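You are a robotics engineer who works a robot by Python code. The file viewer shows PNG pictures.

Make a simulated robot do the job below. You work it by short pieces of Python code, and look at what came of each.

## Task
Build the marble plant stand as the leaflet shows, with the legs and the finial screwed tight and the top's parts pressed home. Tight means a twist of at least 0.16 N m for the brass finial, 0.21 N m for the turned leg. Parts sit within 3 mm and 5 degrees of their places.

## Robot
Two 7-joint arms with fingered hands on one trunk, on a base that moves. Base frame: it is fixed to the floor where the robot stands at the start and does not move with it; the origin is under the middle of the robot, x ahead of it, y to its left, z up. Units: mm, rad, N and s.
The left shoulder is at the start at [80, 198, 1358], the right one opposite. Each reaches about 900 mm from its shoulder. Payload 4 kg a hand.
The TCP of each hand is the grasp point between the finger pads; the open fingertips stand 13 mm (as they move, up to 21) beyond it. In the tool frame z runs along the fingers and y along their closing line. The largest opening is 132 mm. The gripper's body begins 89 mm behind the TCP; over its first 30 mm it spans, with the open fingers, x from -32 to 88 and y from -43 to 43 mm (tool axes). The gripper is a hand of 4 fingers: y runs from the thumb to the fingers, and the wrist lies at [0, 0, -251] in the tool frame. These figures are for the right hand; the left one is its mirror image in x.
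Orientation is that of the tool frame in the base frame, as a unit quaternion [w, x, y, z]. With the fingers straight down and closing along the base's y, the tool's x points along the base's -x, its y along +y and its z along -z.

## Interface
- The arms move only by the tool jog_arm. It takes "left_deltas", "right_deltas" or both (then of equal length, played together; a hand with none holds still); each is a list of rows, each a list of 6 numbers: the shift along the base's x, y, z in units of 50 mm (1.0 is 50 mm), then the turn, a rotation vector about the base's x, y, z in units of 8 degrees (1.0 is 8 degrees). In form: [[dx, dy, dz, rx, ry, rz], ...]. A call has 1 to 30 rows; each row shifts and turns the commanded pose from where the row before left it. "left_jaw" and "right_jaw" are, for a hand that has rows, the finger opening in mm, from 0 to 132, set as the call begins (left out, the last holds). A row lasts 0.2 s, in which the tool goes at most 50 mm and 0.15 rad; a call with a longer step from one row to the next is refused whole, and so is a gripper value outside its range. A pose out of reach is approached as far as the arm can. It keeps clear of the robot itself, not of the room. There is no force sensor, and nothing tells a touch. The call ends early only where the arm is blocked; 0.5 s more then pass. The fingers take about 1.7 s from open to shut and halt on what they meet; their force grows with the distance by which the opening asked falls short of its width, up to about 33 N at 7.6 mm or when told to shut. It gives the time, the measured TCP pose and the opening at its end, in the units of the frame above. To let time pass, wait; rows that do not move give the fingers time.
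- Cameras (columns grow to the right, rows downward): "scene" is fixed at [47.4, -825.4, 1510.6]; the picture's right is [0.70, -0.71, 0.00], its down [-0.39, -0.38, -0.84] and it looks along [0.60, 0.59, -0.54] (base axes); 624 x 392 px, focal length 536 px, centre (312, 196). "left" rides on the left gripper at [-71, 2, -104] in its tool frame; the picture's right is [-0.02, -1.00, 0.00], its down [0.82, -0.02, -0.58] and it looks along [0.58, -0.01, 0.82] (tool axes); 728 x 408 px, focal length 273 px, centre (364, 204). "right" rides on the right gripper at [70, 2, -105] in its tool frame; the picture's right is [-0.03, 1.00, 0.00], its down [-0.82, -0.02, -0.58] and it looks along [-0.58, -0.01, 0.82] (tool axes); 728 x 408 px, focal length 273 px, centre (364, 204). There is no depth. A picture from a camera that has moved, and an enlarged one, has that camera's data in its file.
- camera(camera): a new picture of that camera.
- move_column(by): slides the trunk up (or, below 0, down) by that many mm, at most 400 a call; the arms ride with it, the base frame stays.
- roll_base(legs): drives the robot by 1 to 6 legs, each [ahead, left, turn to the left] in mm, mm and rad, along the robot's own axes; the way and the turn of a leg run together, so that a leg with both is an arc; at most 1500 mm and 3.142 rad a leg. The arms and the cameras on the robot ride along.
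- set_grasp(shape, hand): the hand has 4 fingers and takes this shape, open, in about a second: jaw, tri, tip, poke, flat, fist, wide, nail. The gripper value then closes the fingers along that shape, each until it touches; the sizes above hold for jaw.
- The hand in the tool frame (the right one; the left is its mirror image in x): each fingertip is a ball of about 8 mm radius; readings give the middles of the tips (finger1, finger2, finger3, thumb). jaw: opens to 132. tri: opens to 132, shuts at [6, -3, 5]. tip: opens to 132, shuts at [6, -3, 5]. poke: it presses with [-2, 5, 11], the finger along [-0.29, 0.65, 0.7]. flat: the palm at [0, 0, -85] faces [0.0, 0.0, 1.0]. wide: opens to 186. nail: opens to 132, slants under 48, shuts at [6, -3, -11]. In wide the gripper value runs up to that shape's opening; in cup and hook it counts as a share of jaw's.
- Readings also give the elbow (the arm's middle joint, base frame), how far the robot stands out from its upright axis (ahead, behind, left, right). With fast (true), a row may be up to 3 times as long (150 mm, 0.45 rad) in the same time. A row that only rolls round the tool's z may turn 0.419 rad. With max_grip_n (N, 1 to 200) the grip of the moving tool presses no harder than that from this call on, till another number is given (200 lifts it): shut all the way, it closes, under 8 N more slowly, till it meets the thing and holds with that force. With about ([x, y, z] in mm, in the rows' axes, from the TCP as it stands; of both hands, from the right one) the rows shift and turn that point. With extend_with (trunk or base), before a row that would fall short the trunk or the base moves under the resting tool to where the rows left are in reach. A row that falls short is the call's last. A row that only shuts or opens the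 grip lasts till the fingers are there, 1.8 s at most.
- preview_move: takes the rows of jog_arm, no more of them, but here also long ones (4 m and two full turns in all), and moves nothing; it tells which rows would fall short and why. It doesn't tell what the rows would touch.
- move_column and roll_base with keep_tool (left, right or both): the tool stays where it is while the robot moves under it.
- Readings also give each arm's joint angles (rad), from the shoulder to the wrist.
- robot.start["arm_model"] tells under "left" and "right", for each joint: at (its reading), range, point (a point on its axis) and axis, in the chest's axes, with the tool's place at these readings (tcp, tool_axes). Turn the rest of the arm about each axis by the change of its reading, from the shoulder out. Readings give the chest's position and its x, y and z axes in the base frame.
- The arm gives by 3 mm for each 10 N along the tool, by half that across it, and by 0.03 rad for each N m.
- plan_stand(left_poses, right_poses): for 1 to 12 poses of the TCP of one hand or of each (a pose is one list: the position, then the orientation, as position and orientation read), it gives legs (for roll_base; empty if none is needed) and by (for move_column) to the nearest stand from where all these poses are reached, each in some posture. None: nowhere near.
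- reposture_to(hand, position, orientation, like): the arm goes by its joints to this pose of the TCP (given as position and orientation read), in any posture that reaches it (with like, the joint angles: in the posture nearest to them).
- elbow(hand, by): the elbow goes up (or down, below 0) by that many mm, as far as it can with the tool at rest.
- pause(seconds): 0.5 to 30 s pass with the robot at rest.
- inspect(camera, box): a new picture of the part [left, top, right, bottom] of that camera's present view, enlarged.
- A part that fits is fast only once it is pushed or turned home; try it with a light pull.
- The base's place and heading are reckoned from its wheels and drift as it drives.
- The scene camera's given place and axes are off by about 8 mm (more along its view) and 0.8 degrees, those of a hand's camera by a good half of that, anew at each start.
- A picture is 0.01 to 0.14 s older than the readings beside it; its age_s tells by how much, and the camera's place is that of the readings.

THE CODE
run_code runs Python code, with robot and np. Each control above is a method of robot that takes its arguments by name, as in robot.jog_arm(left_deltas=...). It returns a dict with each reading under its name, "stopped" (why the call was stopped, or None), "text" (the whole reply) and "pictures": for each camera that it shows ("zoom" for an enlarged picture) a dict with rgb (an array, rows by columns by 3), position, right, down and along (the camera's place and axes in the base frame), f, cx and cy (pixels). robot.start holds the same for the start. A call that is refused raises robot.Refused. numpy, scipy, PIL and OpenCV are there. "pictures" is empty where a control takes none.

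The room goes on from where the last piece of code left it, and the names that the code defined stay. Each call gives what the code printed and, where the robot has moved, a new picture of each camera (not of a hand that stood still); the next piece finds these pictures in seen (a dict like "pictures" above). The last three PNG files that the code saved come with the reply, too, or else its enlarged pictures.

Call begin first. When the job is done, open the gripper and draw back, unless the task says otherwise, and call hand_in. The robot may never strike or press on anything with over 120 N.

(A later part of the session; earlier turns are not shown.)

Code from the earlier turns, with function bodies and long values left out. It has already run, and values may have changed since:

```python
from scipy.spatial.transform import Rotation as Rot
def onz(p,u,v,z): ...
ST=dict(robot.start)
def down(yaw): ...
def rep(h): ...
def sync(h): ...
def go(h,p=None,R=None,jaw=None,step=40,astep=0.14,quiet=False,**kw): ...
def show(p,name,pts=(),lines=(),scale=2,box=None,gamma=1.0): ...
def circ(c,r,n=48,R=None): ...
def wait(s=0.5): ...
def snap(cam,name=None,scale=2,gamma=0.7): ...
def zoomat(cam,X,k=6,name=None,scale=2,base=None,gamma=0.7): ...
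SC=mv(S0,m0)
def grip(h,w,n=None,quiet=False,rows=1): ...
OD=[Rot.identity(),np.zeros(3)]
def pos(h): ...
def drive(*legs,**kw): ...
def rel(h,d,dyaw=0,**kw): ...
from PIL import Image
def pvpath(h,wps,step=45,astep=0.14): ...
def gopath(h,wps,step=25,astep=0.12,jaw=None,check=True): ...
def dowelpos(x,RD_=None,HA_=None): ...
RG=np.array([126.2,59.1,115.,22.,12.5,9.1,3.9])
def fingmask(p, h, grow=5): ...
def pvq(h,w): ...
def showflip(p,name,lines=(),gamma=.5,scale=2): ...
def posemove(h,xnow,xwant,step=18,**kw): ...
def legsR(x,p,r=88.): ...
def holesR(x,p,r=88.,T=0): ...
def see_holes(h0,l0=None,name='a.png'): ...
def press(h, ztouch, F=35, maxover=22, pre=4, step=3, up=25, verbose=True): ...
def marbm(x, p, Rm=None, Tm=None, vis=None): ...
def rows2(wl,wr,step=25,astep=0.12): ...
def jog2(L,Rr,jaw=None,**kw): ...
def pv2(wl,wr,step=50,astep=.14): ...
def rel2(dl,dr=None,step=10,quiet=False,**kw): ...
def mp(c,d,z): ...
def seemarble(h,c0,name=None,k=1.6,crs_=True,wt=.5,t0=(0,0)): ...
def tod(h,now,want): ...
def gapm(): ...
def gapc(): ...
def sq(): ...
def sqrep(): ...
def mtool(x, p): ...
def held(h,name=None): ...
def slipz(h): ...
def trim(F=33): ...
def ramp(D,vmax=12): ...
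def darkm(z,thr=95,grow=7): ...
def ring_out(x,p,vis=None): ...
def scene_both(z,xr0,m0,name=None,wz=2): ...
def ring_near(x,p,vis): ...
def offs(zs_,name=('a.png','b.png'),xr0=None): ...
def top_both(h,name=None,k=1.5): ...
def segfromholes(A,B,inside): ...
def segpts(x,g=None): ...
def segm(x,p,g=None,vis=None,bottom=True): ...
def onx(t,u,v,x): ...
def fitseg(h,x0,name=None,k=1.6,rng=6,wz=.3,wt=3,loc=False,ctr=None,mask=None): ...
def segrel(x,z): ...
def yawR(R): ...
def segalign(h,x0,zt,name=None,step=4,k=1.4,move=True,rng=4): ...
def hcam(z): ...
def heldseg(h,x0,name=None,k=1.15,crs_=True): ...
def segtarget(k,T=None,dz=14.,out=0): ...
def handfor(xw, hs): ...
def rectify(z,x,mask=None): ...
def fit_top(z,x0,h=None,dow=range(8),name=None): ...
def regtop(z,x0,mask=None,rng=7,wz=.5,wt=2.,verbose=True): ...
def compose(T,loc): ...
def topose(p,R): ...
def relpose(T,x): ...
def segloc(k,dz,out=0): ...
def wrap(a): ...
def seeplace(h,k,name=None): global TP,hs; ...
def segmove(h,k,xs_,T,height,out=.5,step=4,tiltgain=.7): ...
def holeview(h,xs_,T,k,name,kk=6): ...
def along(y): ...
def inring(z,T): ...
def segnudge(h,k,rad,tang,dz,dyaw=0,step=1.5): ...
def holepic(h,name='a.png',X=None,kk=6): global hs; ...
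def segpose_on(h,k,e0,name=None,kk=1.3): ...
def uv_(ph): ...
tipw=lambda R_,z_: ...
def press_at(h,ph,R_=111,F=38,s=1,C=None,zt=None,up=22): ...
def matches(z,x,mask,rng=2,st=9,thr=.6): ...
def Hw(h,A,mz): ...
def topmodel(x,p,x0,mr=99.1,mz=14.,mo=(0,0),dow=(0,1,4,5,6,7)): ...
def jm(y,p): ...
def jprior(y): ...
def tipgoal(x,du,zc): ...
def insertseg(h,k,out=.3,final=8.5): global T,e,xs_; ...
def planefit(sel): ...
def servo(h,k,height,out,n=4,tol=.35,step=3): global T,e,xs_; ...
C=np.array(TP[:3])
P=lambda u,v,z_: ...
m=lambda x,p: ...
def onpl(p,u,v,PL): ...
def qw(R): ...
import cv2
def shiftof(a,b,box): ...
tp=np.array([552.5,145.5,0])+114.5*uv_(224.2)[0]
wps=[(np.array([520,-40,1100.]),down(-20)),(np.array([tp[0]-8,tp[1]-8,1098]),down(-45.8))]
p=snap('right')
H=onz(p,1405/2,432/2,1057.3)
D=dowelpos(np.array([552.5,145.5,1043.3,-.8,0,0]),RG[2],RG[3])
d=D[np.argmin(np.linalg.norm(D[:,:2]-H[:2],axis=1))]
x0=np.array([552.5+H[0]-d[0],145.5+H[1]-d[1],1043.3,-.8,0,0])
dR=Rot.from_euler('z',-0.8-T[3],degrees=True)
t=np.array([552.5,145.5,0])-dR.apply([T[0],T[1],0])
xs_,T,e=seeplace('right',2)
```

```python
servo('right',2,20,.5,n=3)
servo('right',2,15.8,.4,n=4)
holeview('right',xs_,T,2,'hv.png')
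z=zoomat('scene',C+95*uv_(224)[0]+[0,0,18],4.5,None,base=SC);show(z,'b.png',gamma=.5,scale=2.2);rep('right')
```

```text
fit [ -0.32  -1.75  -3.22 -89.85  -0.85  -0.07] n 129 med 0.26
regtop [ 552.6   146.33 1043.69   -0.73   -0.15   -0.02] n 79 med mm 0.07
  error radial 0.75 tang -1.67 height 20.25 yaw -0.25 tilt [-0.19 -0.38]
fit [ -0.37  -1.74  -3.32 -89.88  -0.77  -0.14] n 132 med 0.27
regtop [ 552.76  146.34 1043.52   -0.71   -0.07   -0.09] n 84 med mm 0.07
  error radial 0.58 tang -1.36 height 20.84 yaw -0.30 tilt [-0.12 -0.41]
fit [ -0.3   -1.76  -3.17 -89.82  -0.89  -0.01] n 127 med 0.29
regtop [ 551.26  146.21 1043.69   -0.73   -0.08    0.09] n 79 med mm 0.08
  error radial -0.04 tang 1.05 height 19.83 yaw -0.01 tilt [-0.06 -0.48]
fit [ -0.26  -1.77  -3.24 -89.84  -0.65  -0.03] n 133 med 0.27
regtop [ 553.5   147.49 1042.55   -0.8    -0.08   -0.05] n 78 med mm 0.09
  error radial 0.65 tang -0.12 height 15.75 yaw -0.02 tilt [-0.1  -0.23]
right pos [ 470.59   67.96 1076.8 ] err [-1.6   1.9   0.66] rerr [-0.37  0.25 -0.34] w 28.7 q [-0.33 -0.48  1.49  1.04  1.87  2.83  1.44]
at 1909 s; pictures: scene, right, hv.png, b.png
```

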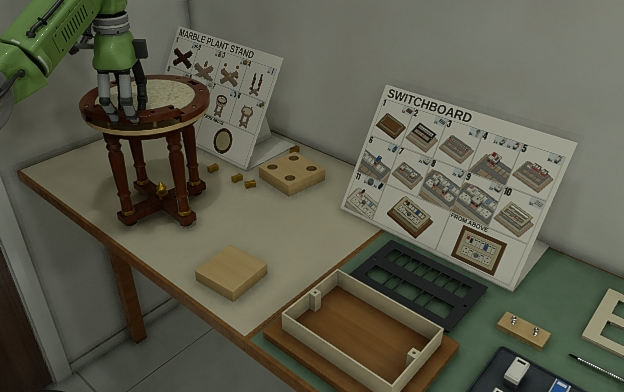

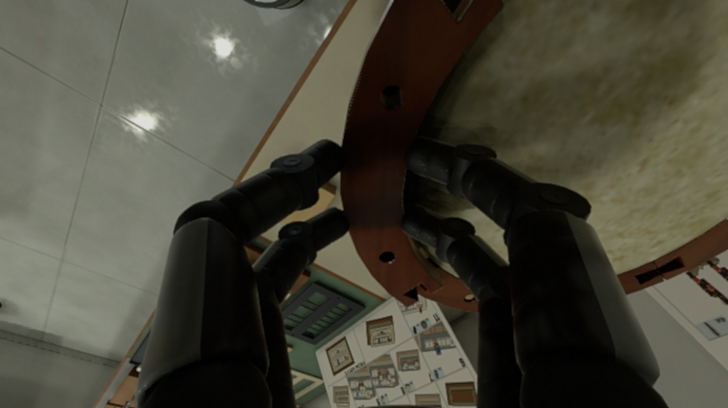

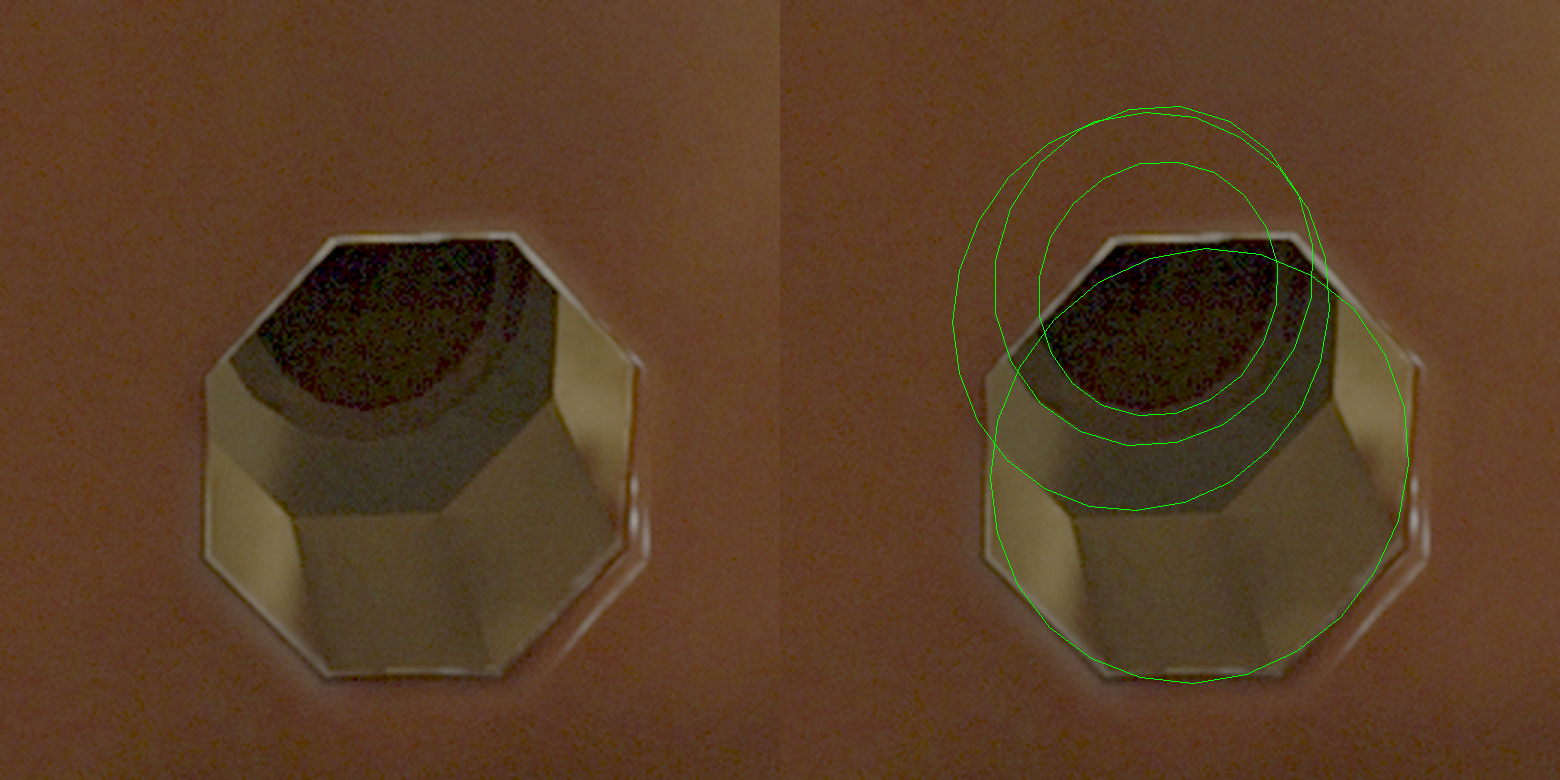

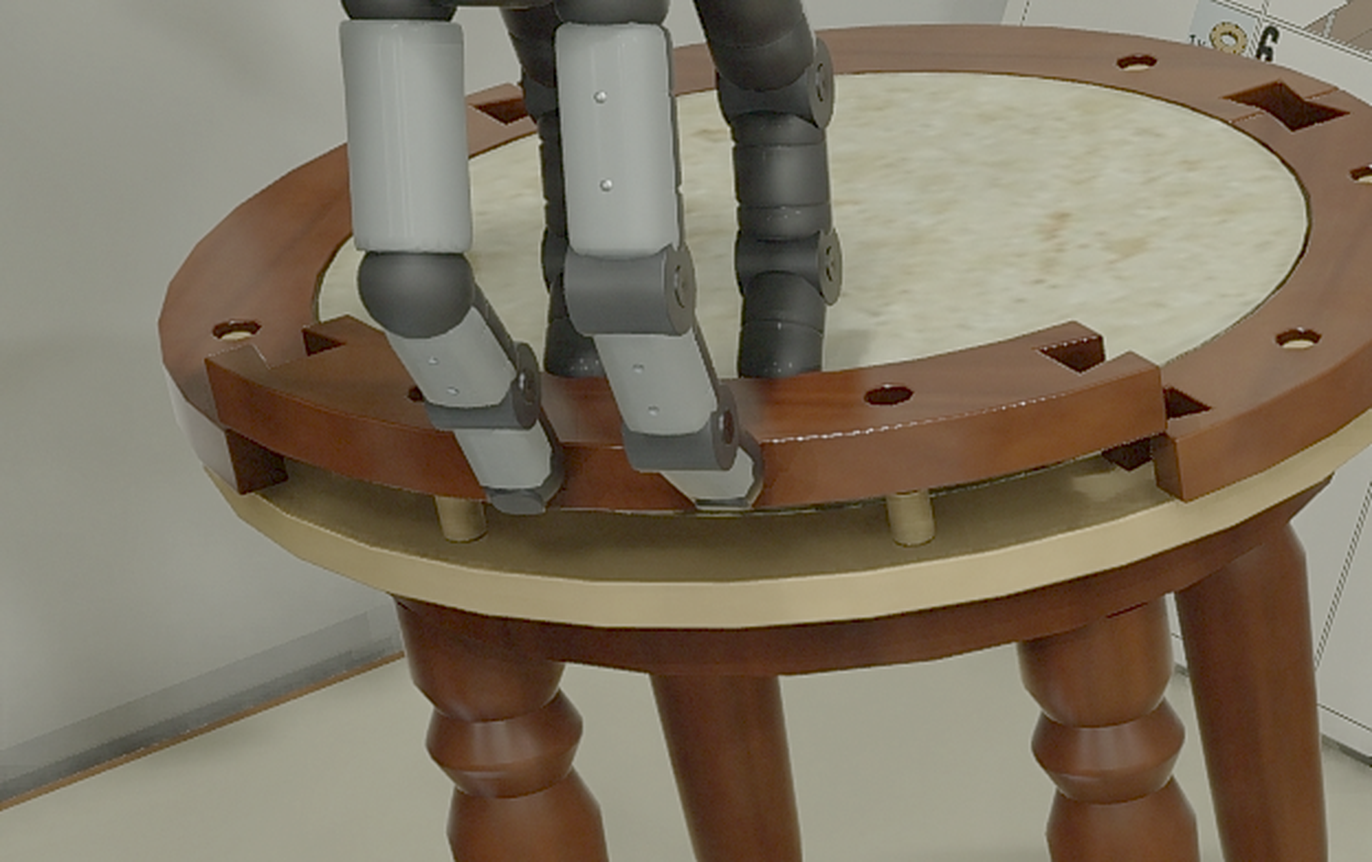

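```python
segnudge('right',2,(0.35-e[0])*.7,-e[1]*.7,12.8-e[2],0,step=.8);xs_,T,e=seeplace('right',2);rep('right')
segnudge('right',2,(0.1-e[0])*.7,-e[1]*.7,10.0-e[2],0,step=.8);xs_,T,e=seeplace('right',2);rep('right')
holeview('right',xs_,T,2,'hv.png')
z=zoomat('scene',C+95*uv_(224)[0]+[0,0,18],4.5,None,base=SC);show(z,'b.png',gamma=.5,scale=2.2)
```

```text
fit [ -0.23  -1.87  -3.62 -89.87   0.48  -0.09] n 128 med 0.28
regtop [ 552.21  147.46 1042.41   -0.79   -0.24   -0.11] n 76 med mm 0.10
  error radial 1.29 tang -0.14 height 11.95 yaw -0.06 tilt [-0.05  0.88]
right pos [ 471.11   66.67 1073.  ] err [-1.29  0.52 -0.19] rerr [-0.37  0.25 -0.34] w 28.7 q [-0.33 -0.47  1.48  1.06  1.88  2.83  1.45]
fit [ -0.29  -2.    -3.58 -89.8    0.88   0.04] n 130 med 0.29
regtop [ 553.7   146.36 1044.02   -0.64   -0.21   -0.05] n 75 med mm 0.12
  error radial 0.66 tang -0.17 height 10.95 yaw 0.01 tilt [-0.18  1.26]
right pos [ 471.7    67.27 1070.  ] err [-1.37  0.62 -1.24] rerr [-0.16  0.16 -0.34] w 28.6 q [-0.33 -0.47  1.47  1.06  1.88  2.82  1.45]
at 1912 s; pictures: scene, right, hv.png, b.png
```

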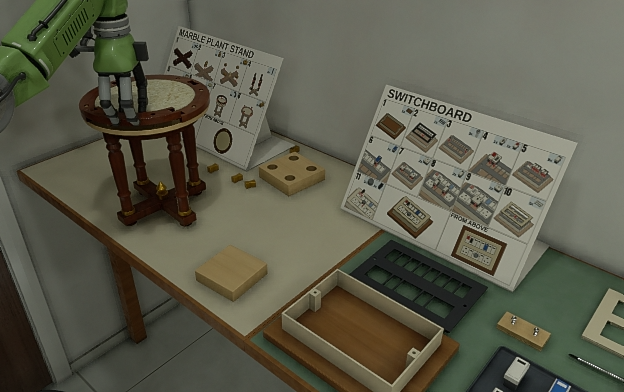

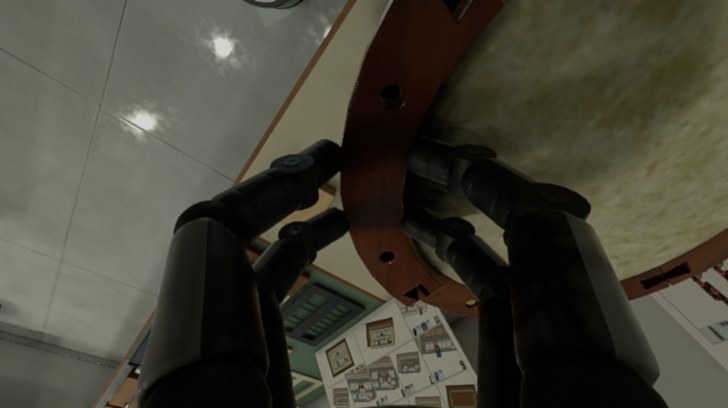

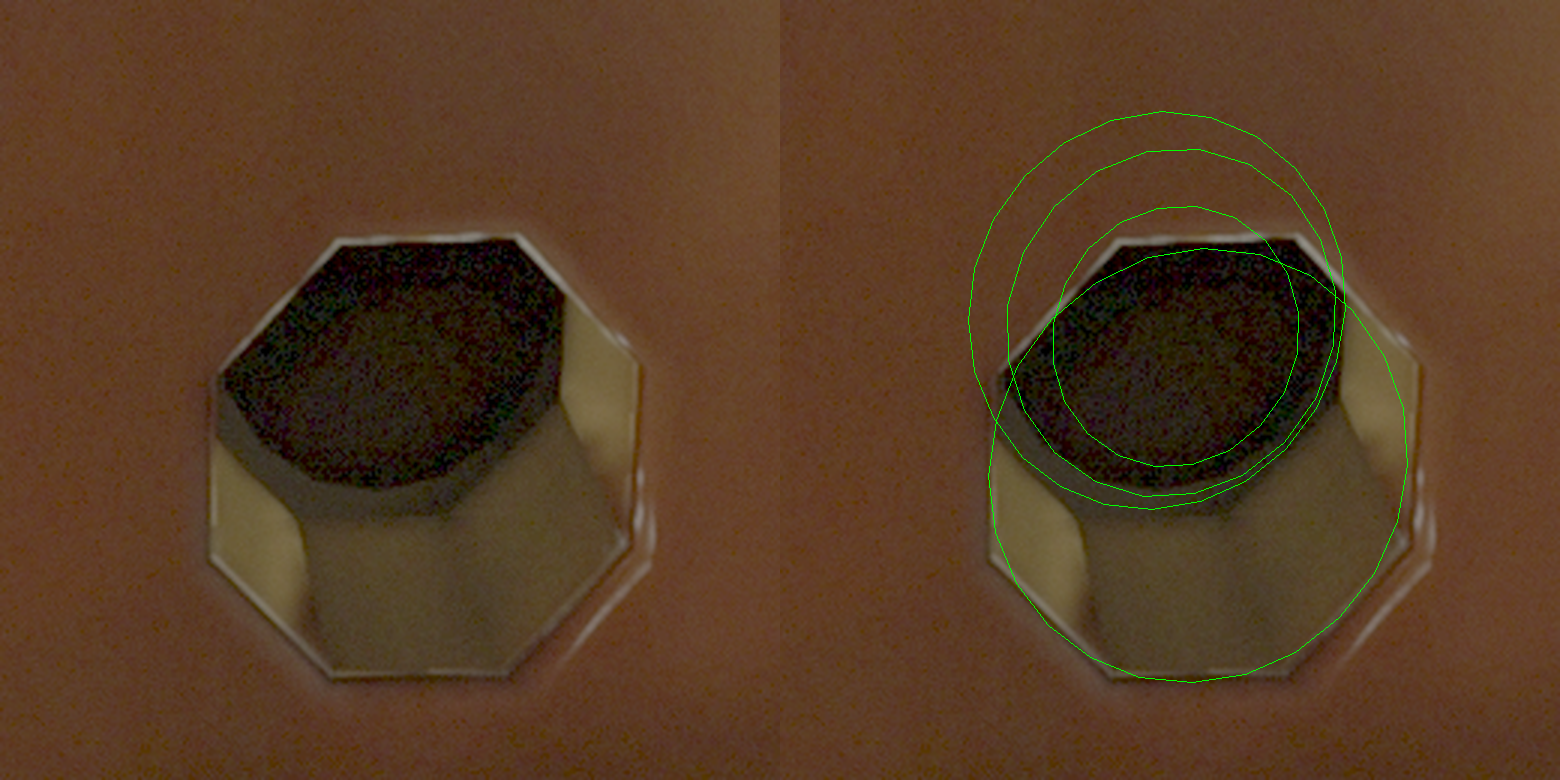

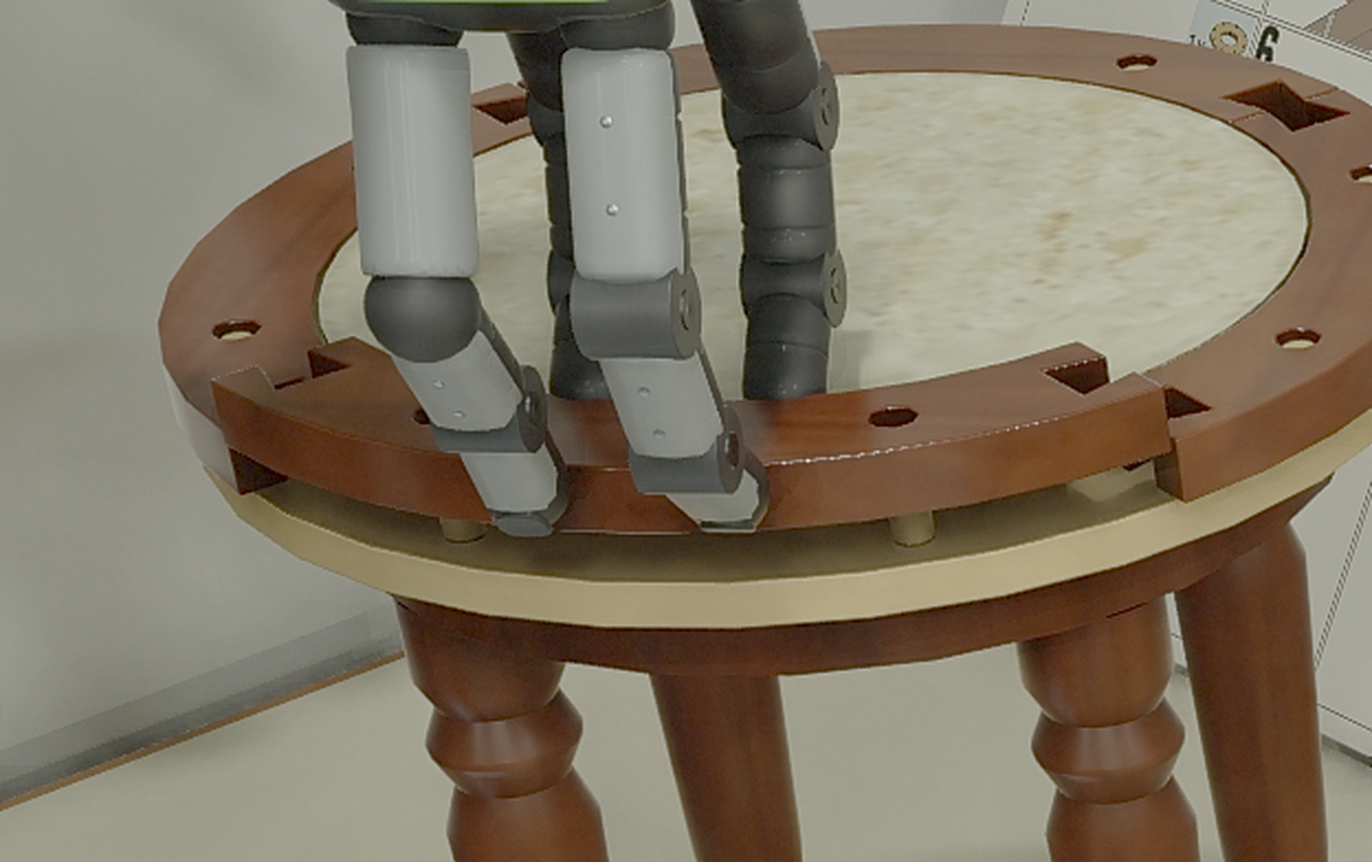

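```python
segnudge('right',2,-0.3,0,-1.2,0,step=.8);xs_,T,e=seeplace('right',2);rep('right')
grip('right',36,n=5);wait(1.0)
rel('right',[0,0,4],step=2,quiet=True);rel('right',[0,0,18],step=6,quiet=True);wait(.5)
y=segpose_on('right',2,np.zeros(6),'a.png');print(y.round(2))
z=zoomat('scene',C+95*uv_(224)[0]+[0,0,18],4.5,None,base=SC);show(z,'b.png',gamma=.5,scale=2.2)
```

```text
fit [ -0.26  -2.02  -3.61 -89.84   0.86  -0.01] n 131 med 0.28
regtop [ 553.71  145.77 1043.09   -0.77   -0.34    0.02] n 75 med mm 0.12
  error radial 0.30 tang -0.11 height 9.74 yaw -0.02 tilt [-0.11  1.36]
right pos [ 471.8    67.78 1071.6 ] err [-1.49  0.91  1.56] rerr [-0.16  0.16 -0.34] w 28.6 q [-0.33 -0.46  1.46  1.06  1.88  2.82  1.45]
right w 37.1 [[18.2, 24.1, 4.0], [-17.2, 24.2, 5.0], [-17.6, -24.4, 4.3], [19.5, -25.2, 3.7]]
regtop [ 552.65  145.04 1044.22   -0.72   -0.15   -0.01] n 97 med mm 0.08
fit [-0.54 -2.52  2.39 -0.65 -1.24  2.26] n 121 med 0.24
[-0.54 -2.52  2.39 -0.65 -1.24  2.26]
at 1918 s; pictures: scene, right, a.png, b.png
```

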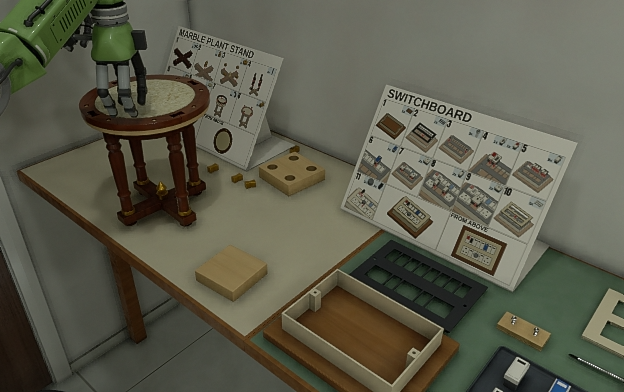

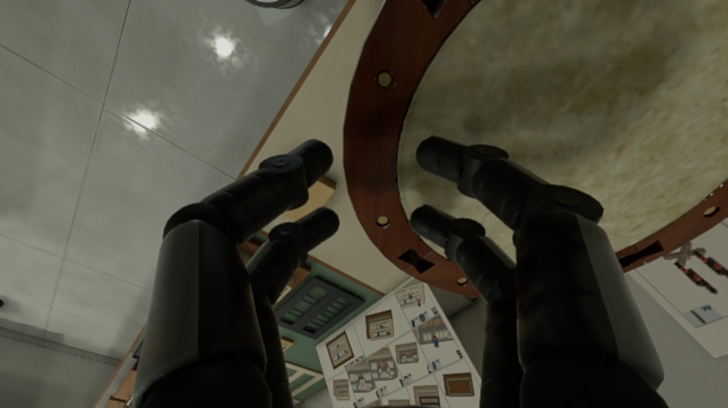

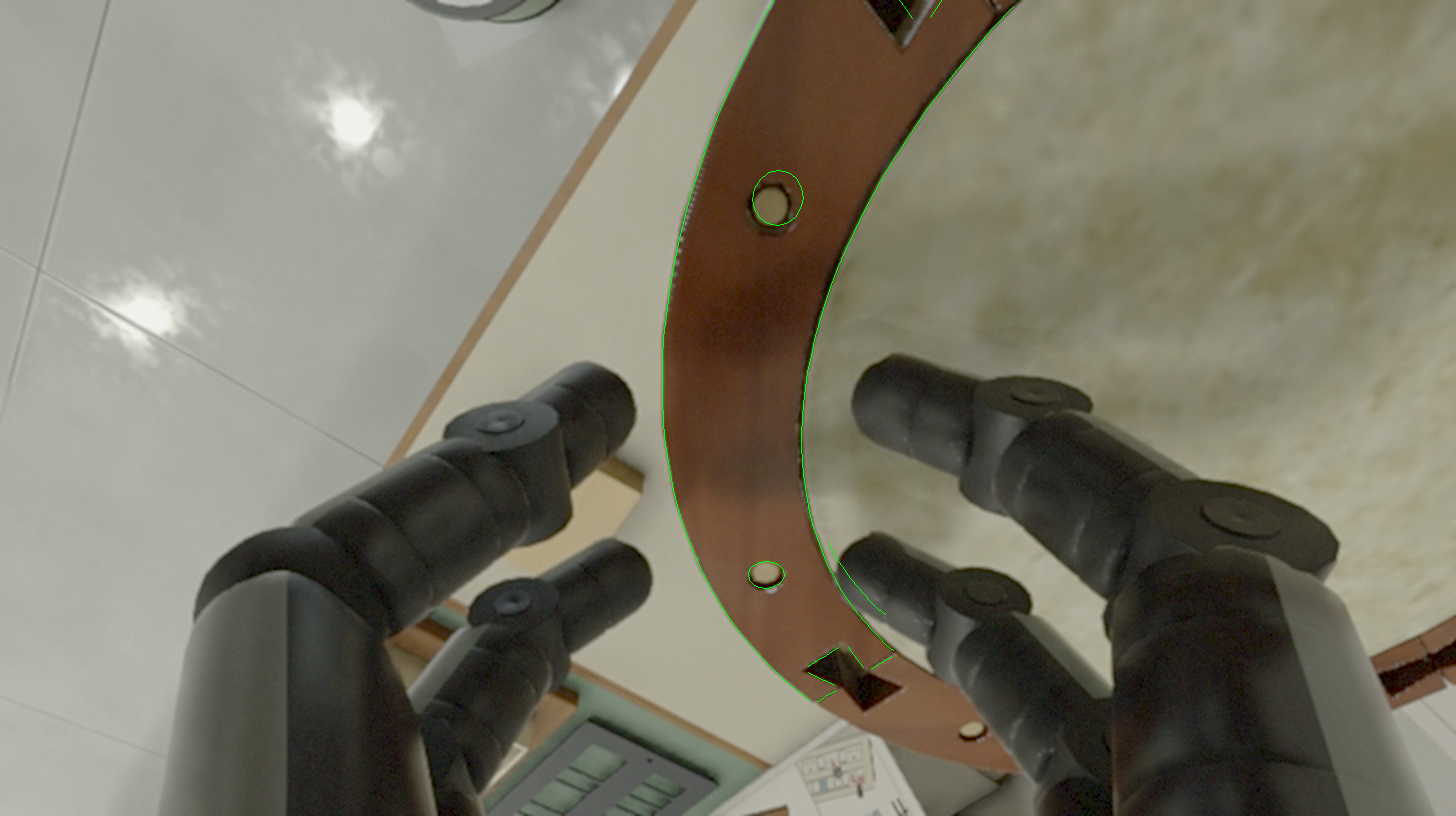

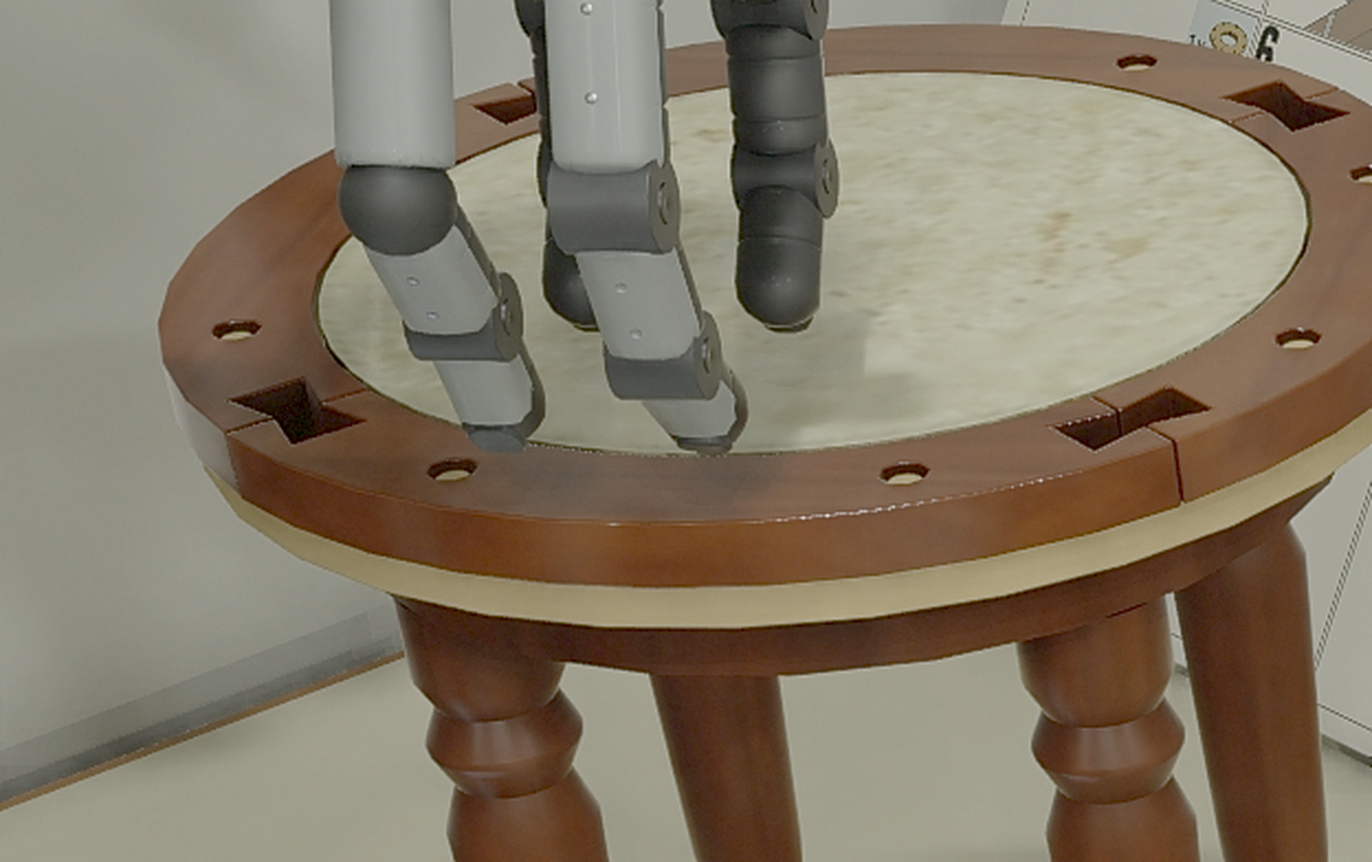

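```python
CR=np.array([552.8,145.6,1043.3])
grip('right',0,n=200);wait(.6)
ok=[pvpath('right',[(np.r_[(CR+111*uv_(ph)[0])[:2],1090.],down(ph+90))]) for ph in(246.1,202.1)]
if all(ok):
    press_at('right',246.1,s=-1,up=18)
    press_at('right',202.1,s=-1,up=18)
z=zoomat('scene',C+35*uv_(224)[0]+[0,0,18],4,None,base=SC);show(z,'b.png',gamma=.5,scale=2.2)
```

```text
right w 0.0 [[17.5, 4.5, 5.2], [-17.6, 6.5, 4.4], [-17.8, -3.5, 5.5], [18.7, -5.8, 5.2]]
every row is in reach
every row is in reach
right press [(np.float64(3.0), np.float64(1071.0), 4), (np.float64(6.0), np.float64(1070.8), 13), (np.float64(9.0), np.float64(1070.4), 22), (np.float64(12.0), np.float64(1070.4), 32), (np.float64(14.1), np.float64(1070.3), 39)] [ 509.26   45.38 1070.3 ] [[19.0, 4.0, 4.0], [-18.0, 5.0, 4.0], [-18.0, -3.0, 4.0], [19.0, -6.0, 5.0]]
right press [(np.float64(3.0), np.float64(1070.2), 12), (np.float64(6.0), np.float64(1070.0), 21), (np.float64(9.0), np.float64(1070.0), 31), (np.float64(11.5), np.float64(1069.9), 39)] [ 450.93  102.24 1069.9 ] [[18.0, 4.0, 4.0], [-18.0, 5.0, 4.0], [-18.0, -3.0, 4.0], [19.0, -6.0, 5.0]]
at 1945 s; pictures: scene, right, b.png
```

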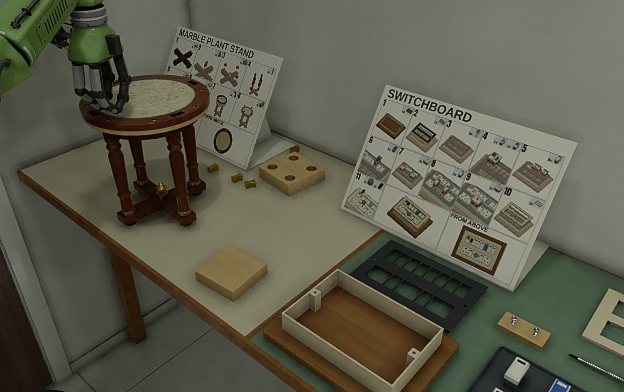

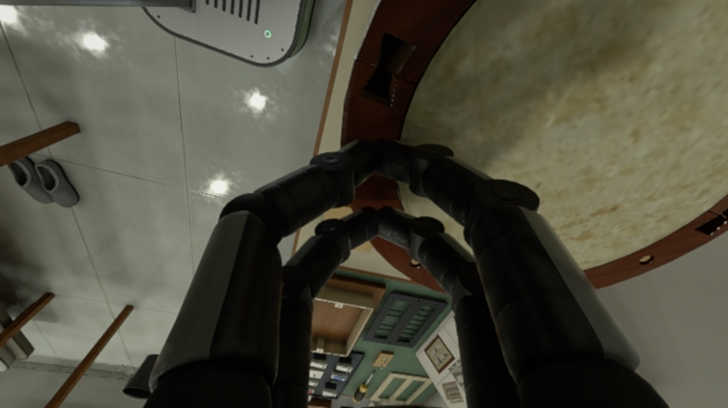

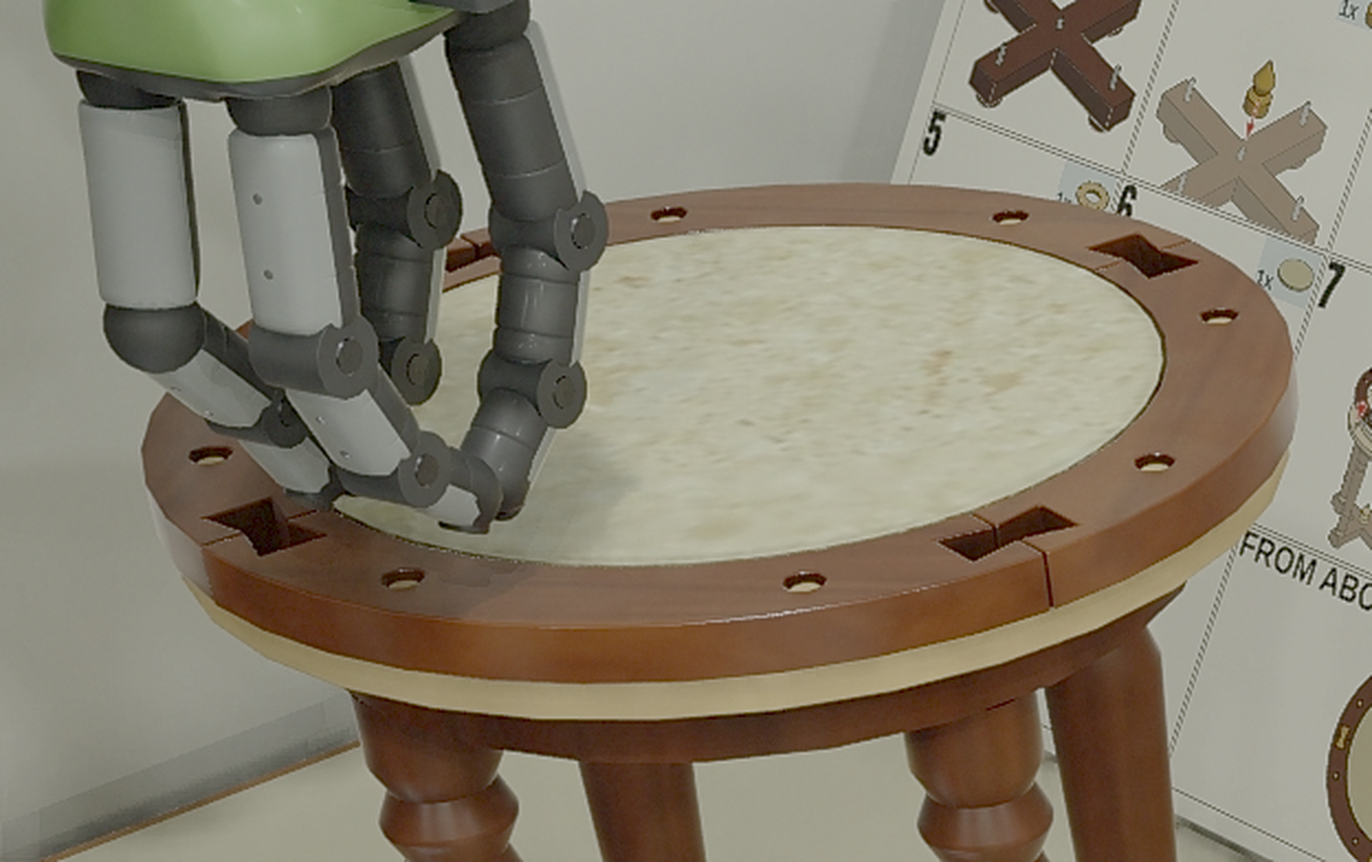

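```python
def dragpose(ph,r,zb,s=-1,tl=8,yb=58):
    u,v=uv_(ph);R=Rot.from_rotvec(np.radians(tl)*v)*down(ph-90*s)
    b=CR+r*u+[0,0,zb];return b-R.apply([0,s*yb,5]),R
p_,R_=dragpose(224.2,142,9);print(p_,R_.apply([0,0,1]),p_+R_.apply([0,58,5])-CR,p_+R_.apply([0,-58,5])-CR)
go('right',np.r_[(CR+85*uv_(224.2)[0])[:2],1095],down(-45.8),step=15)
grip('right',100,n=2);wait(1.5);print(ST['right_fingertips'])
pvpath('right',[(p_+[0,0,22],R_),(p_,R_)])
```

```text
[ 491.68   86.16 1065.32] [ 0.1   0.1  -0.99] [-19.45 -18.91  25.14] [-101.8  -99.     9. ]
right pos [ 491.79   86.6  1095.1 ] err [-0.07  0.26  0.1 ] rerr [ 0.09  0.21 -0.05] w 0.0 q [-0.36 -0.38  1.58  0.81  2.    2.69  1.6 ]
right w 99.3 [[18.0, 57.9, 5.7], [-17.8, 57.5, 5.5], [-18.3, -58.4, 4.7], [19.1, -57.4, 5.1]]
[[18.0, 57.9, 5.7], [-17.8, 57.5, 5.5], [-18.3, -58.4, 4.7], [19.1, -57.4, 5.1]]
every row is in reach
at 1949 s; pictures: scene, right
```

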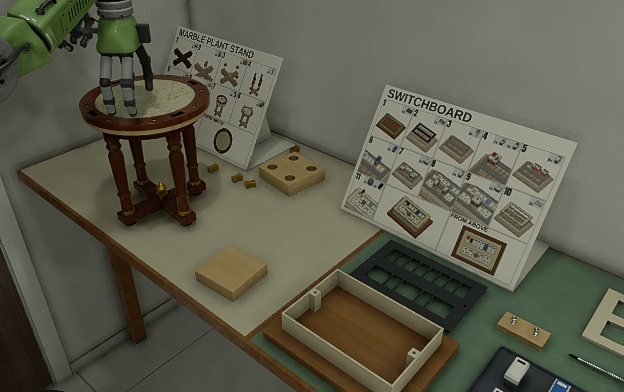

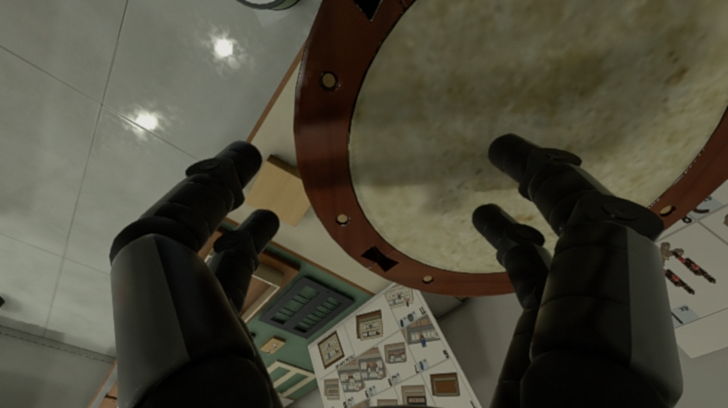

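```python
p_,R_=dragpose(224.2,140.5,7)
gopath('right',[(p_+[0,0,22],R_),(p_,R_)],step=7);wait(.6)
tgt=C+120*uv_(224)[0]+[0,0,10]
z0=zoomat('scene',tgt,5,None,base=SC)
grip('right',84,n=2);wait(1.5);print(ST['right_fingertips'])
z1=zoomat('scene',tgt,5,None,base=SC)
def pair(zs,name,scale=1.25,gamma=.5,box=None):
    ims=[show(z,None,gamma=gamma,scale=scale,box=box) for z in zs];w,h=ims[0].size;n=(len(ims)+1)//2
    im=Image.new('RGB',(2*w,n*h))
    for i,a in enumerate(ims): im.paste(a,((i%2)*w,(i//2)*h))
    im.save(name)
pair([z0,z1],'a.png')
```

```text
every row is in reach
right pos [ 492.16   88.71 1062.7 ] err [-0.59  1.5  -0.62] rerr [-0.16 -0.09 -0.19] w 99.3 q [-0.32 -0.44  1.33  1.16  2.23  2.48  1.76]
right w 88.9 [[17.8, 51.2, 4.7], [-18.4, 52.0, 5.0], [-18.4, -52.1, 6.5], [19.3, -53.4, 6.5]]
[[17.8, 50.5, 5.0], [-17.2, 49.9, 4.7], [-17.7, -51.2, 5.7], [19.1, -52.1, 5.9]]
at 1954 s; pictures: scene, right, a.png
```

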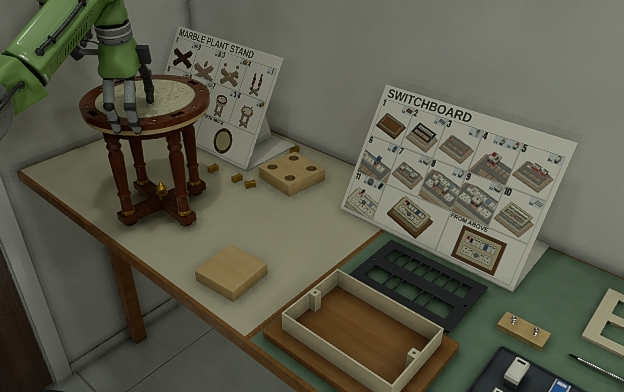

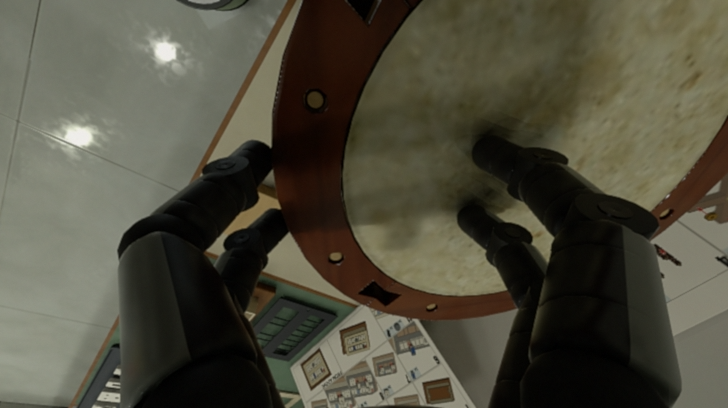

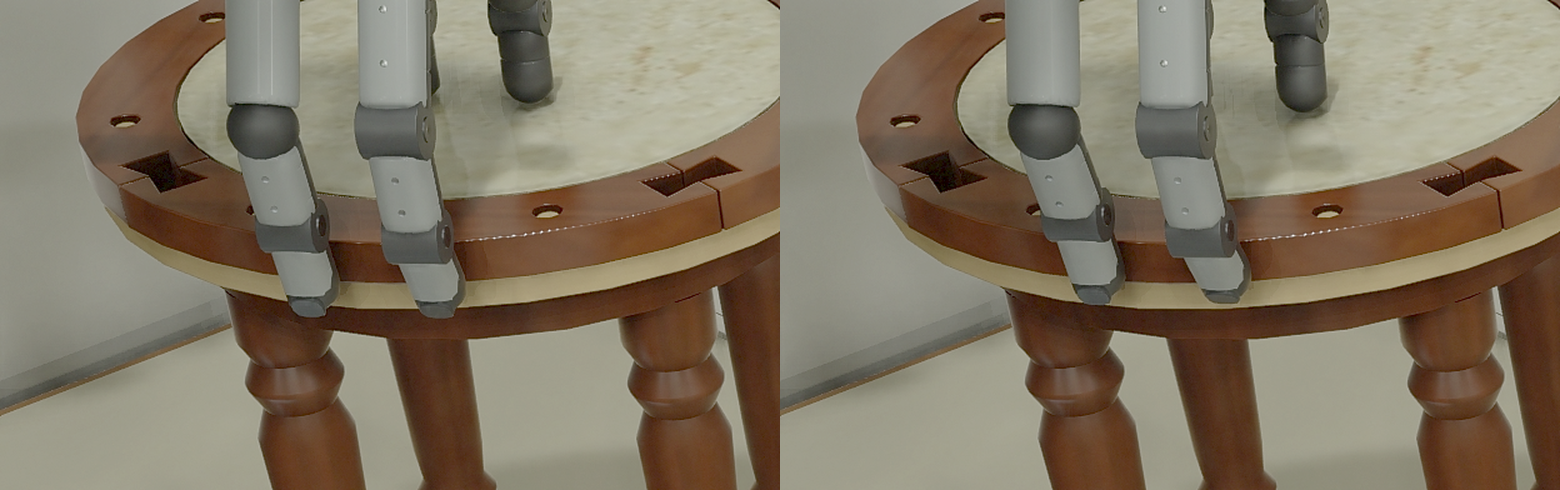

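```python
u,v=uv_(224.2)
rel('right',-1.2*u,step=.6,quiet=True);wait(.6);print(ST['right_fingertips'],pos('right'))
rel('right',[0,0,4],step=.8,quiet=True);wait(.6);print(ST['right_fingertips'],pos('right'))
z2=zoomat('scene',tgt,5,None,base=SC)
def subshift(a,b,box):
    A=cv2.cvtColor(a['rgb'],cv2.COLOR_RGB2GRAY).astype(np.float32);B=cv2.cvtColor(b['rgb'],cv2.COLOR_RGB2GRAY).astype(np.float32)
    l,t,r,bm=box;c=cv2.matchTemplate(B[t-6:bm+6,l-6:r+6],A[t:bm,l:r],cv2.TM_CCOEFF_NORMED);i,j=np.unravel_index(c.argmax(),c.shape)
    if min(i,j)==0 or max(i,j)==12: return (j-6,i-6,'edge')
    return round(float(j-6+.5*(c[i,j-1]-c[i,j+1])/(c[i,j-1]-2*c[i,j]+c[i,j+1])),2),round(float(i-6+.5*(c[i-1,j]-c[i+1,j])/(c[i-1,j]-2*c[i,j]+c[i+1,j])),2),round(float(c.max()),3)
for nm,b in [('seg hole',(420,158,456,182)),('neighbour hole',(85,86,116,106)),('leg',(500,275,570,335))]: print(nm,subshift(z0,z2,b))
pair([z1,z2],'a.png')
```

```text
[[17.8, 50.5, 5.0], [-17.2, 49.9, 4.7], [-17.9, -51.8, 6.1], [19.1, -52.1, 5.9]] [ 492.58   87.52 1062.9 ]
[[17.7, 48.4, 5.3], [-18.3, 49.8, 5.4], [-18.0, -51.7, 4.9], [18.7, -53.6, 4.9]] [ 493.48   87.23 1066.7 ]
seg hole (0.01, -0.04, 0.99)
neighbour hole (0.03, -0.01, 0.993)
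leg (0.0, -0.05, 0.998)
at 1957 s; pictures: scene, right, a.png
```

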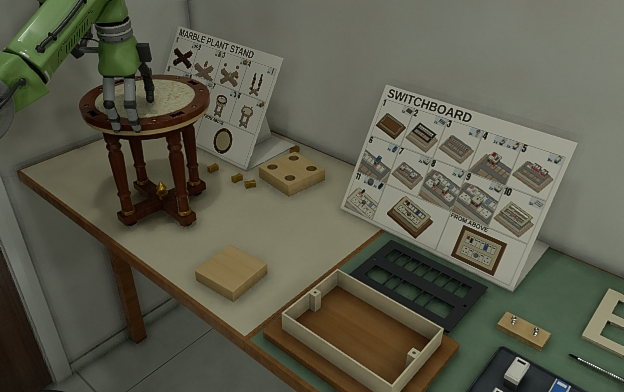

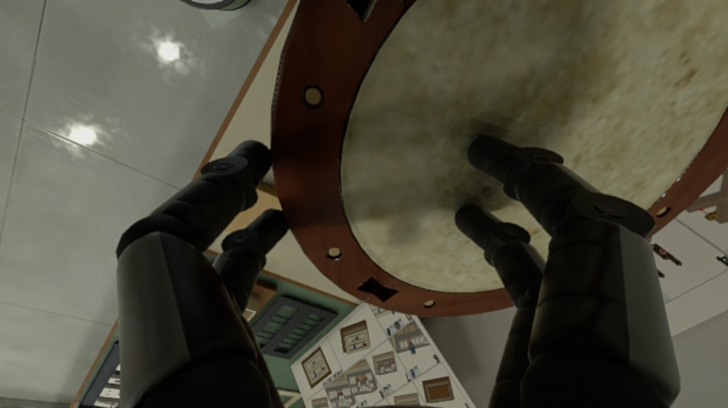

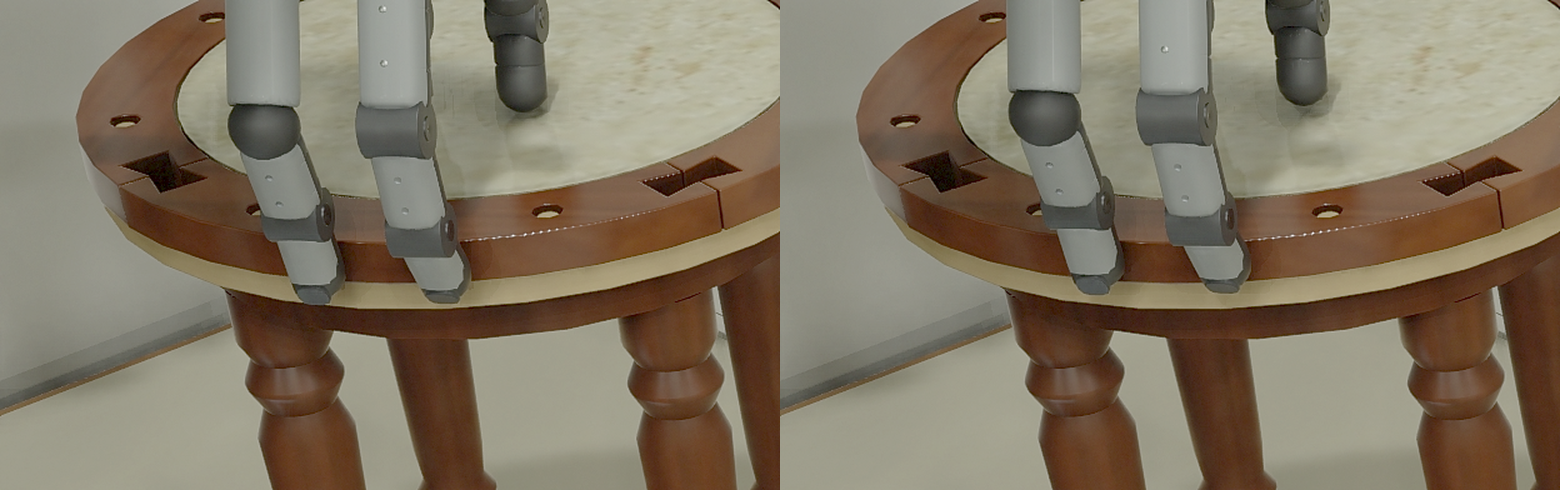

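```python
grip('right',104,n=10);wait(.8)
rel('right',2*u+[0,0,26],step=8)
gopath('right',[(np.array([530,60,1105.]),down(-30)),(np.array([650,-10,1100.]),down(0))],step=25);wait(.6)
zk=zoomat('scene',[745,135,787],6,None,base=SC);zk4=zoomat('scene',[958,125,787],6,None,base=SC)
pair([zk,zk4],'a.png',gamma=.6)
pk=zoomat('right',[800,130,790],3.2);show(pk,'b.png',gamma=.6,scale=2)
```

```text
right w 102.6 [[17.5, 59.1, 5.2], [-18.4, 60.2, 5.0], [-18.0, -60.5, 6.0], [19.7, -60.2, 4.8]]
right pos [ 493.08   87.52 1093.4 ] err [0.9  0.88 0.08] rerr [-0.15 -0.08 -0.3 ] w 102.7 q [-0.32 -0.46  1.45  1.1   2.14  2.59  1.68]
every row is in reach
right pos [ 650.4   -11.54 1100.6 ] err [ 0.4  -1.54  0.6 ] rerr [ 0.   -0.11 -0.1 ] w 102.7 q [-0.08  0.36  1.13  0.37  2.26  2.37  0.77]
at 1964 s; pictures: scene, right, a.png, b.png
```

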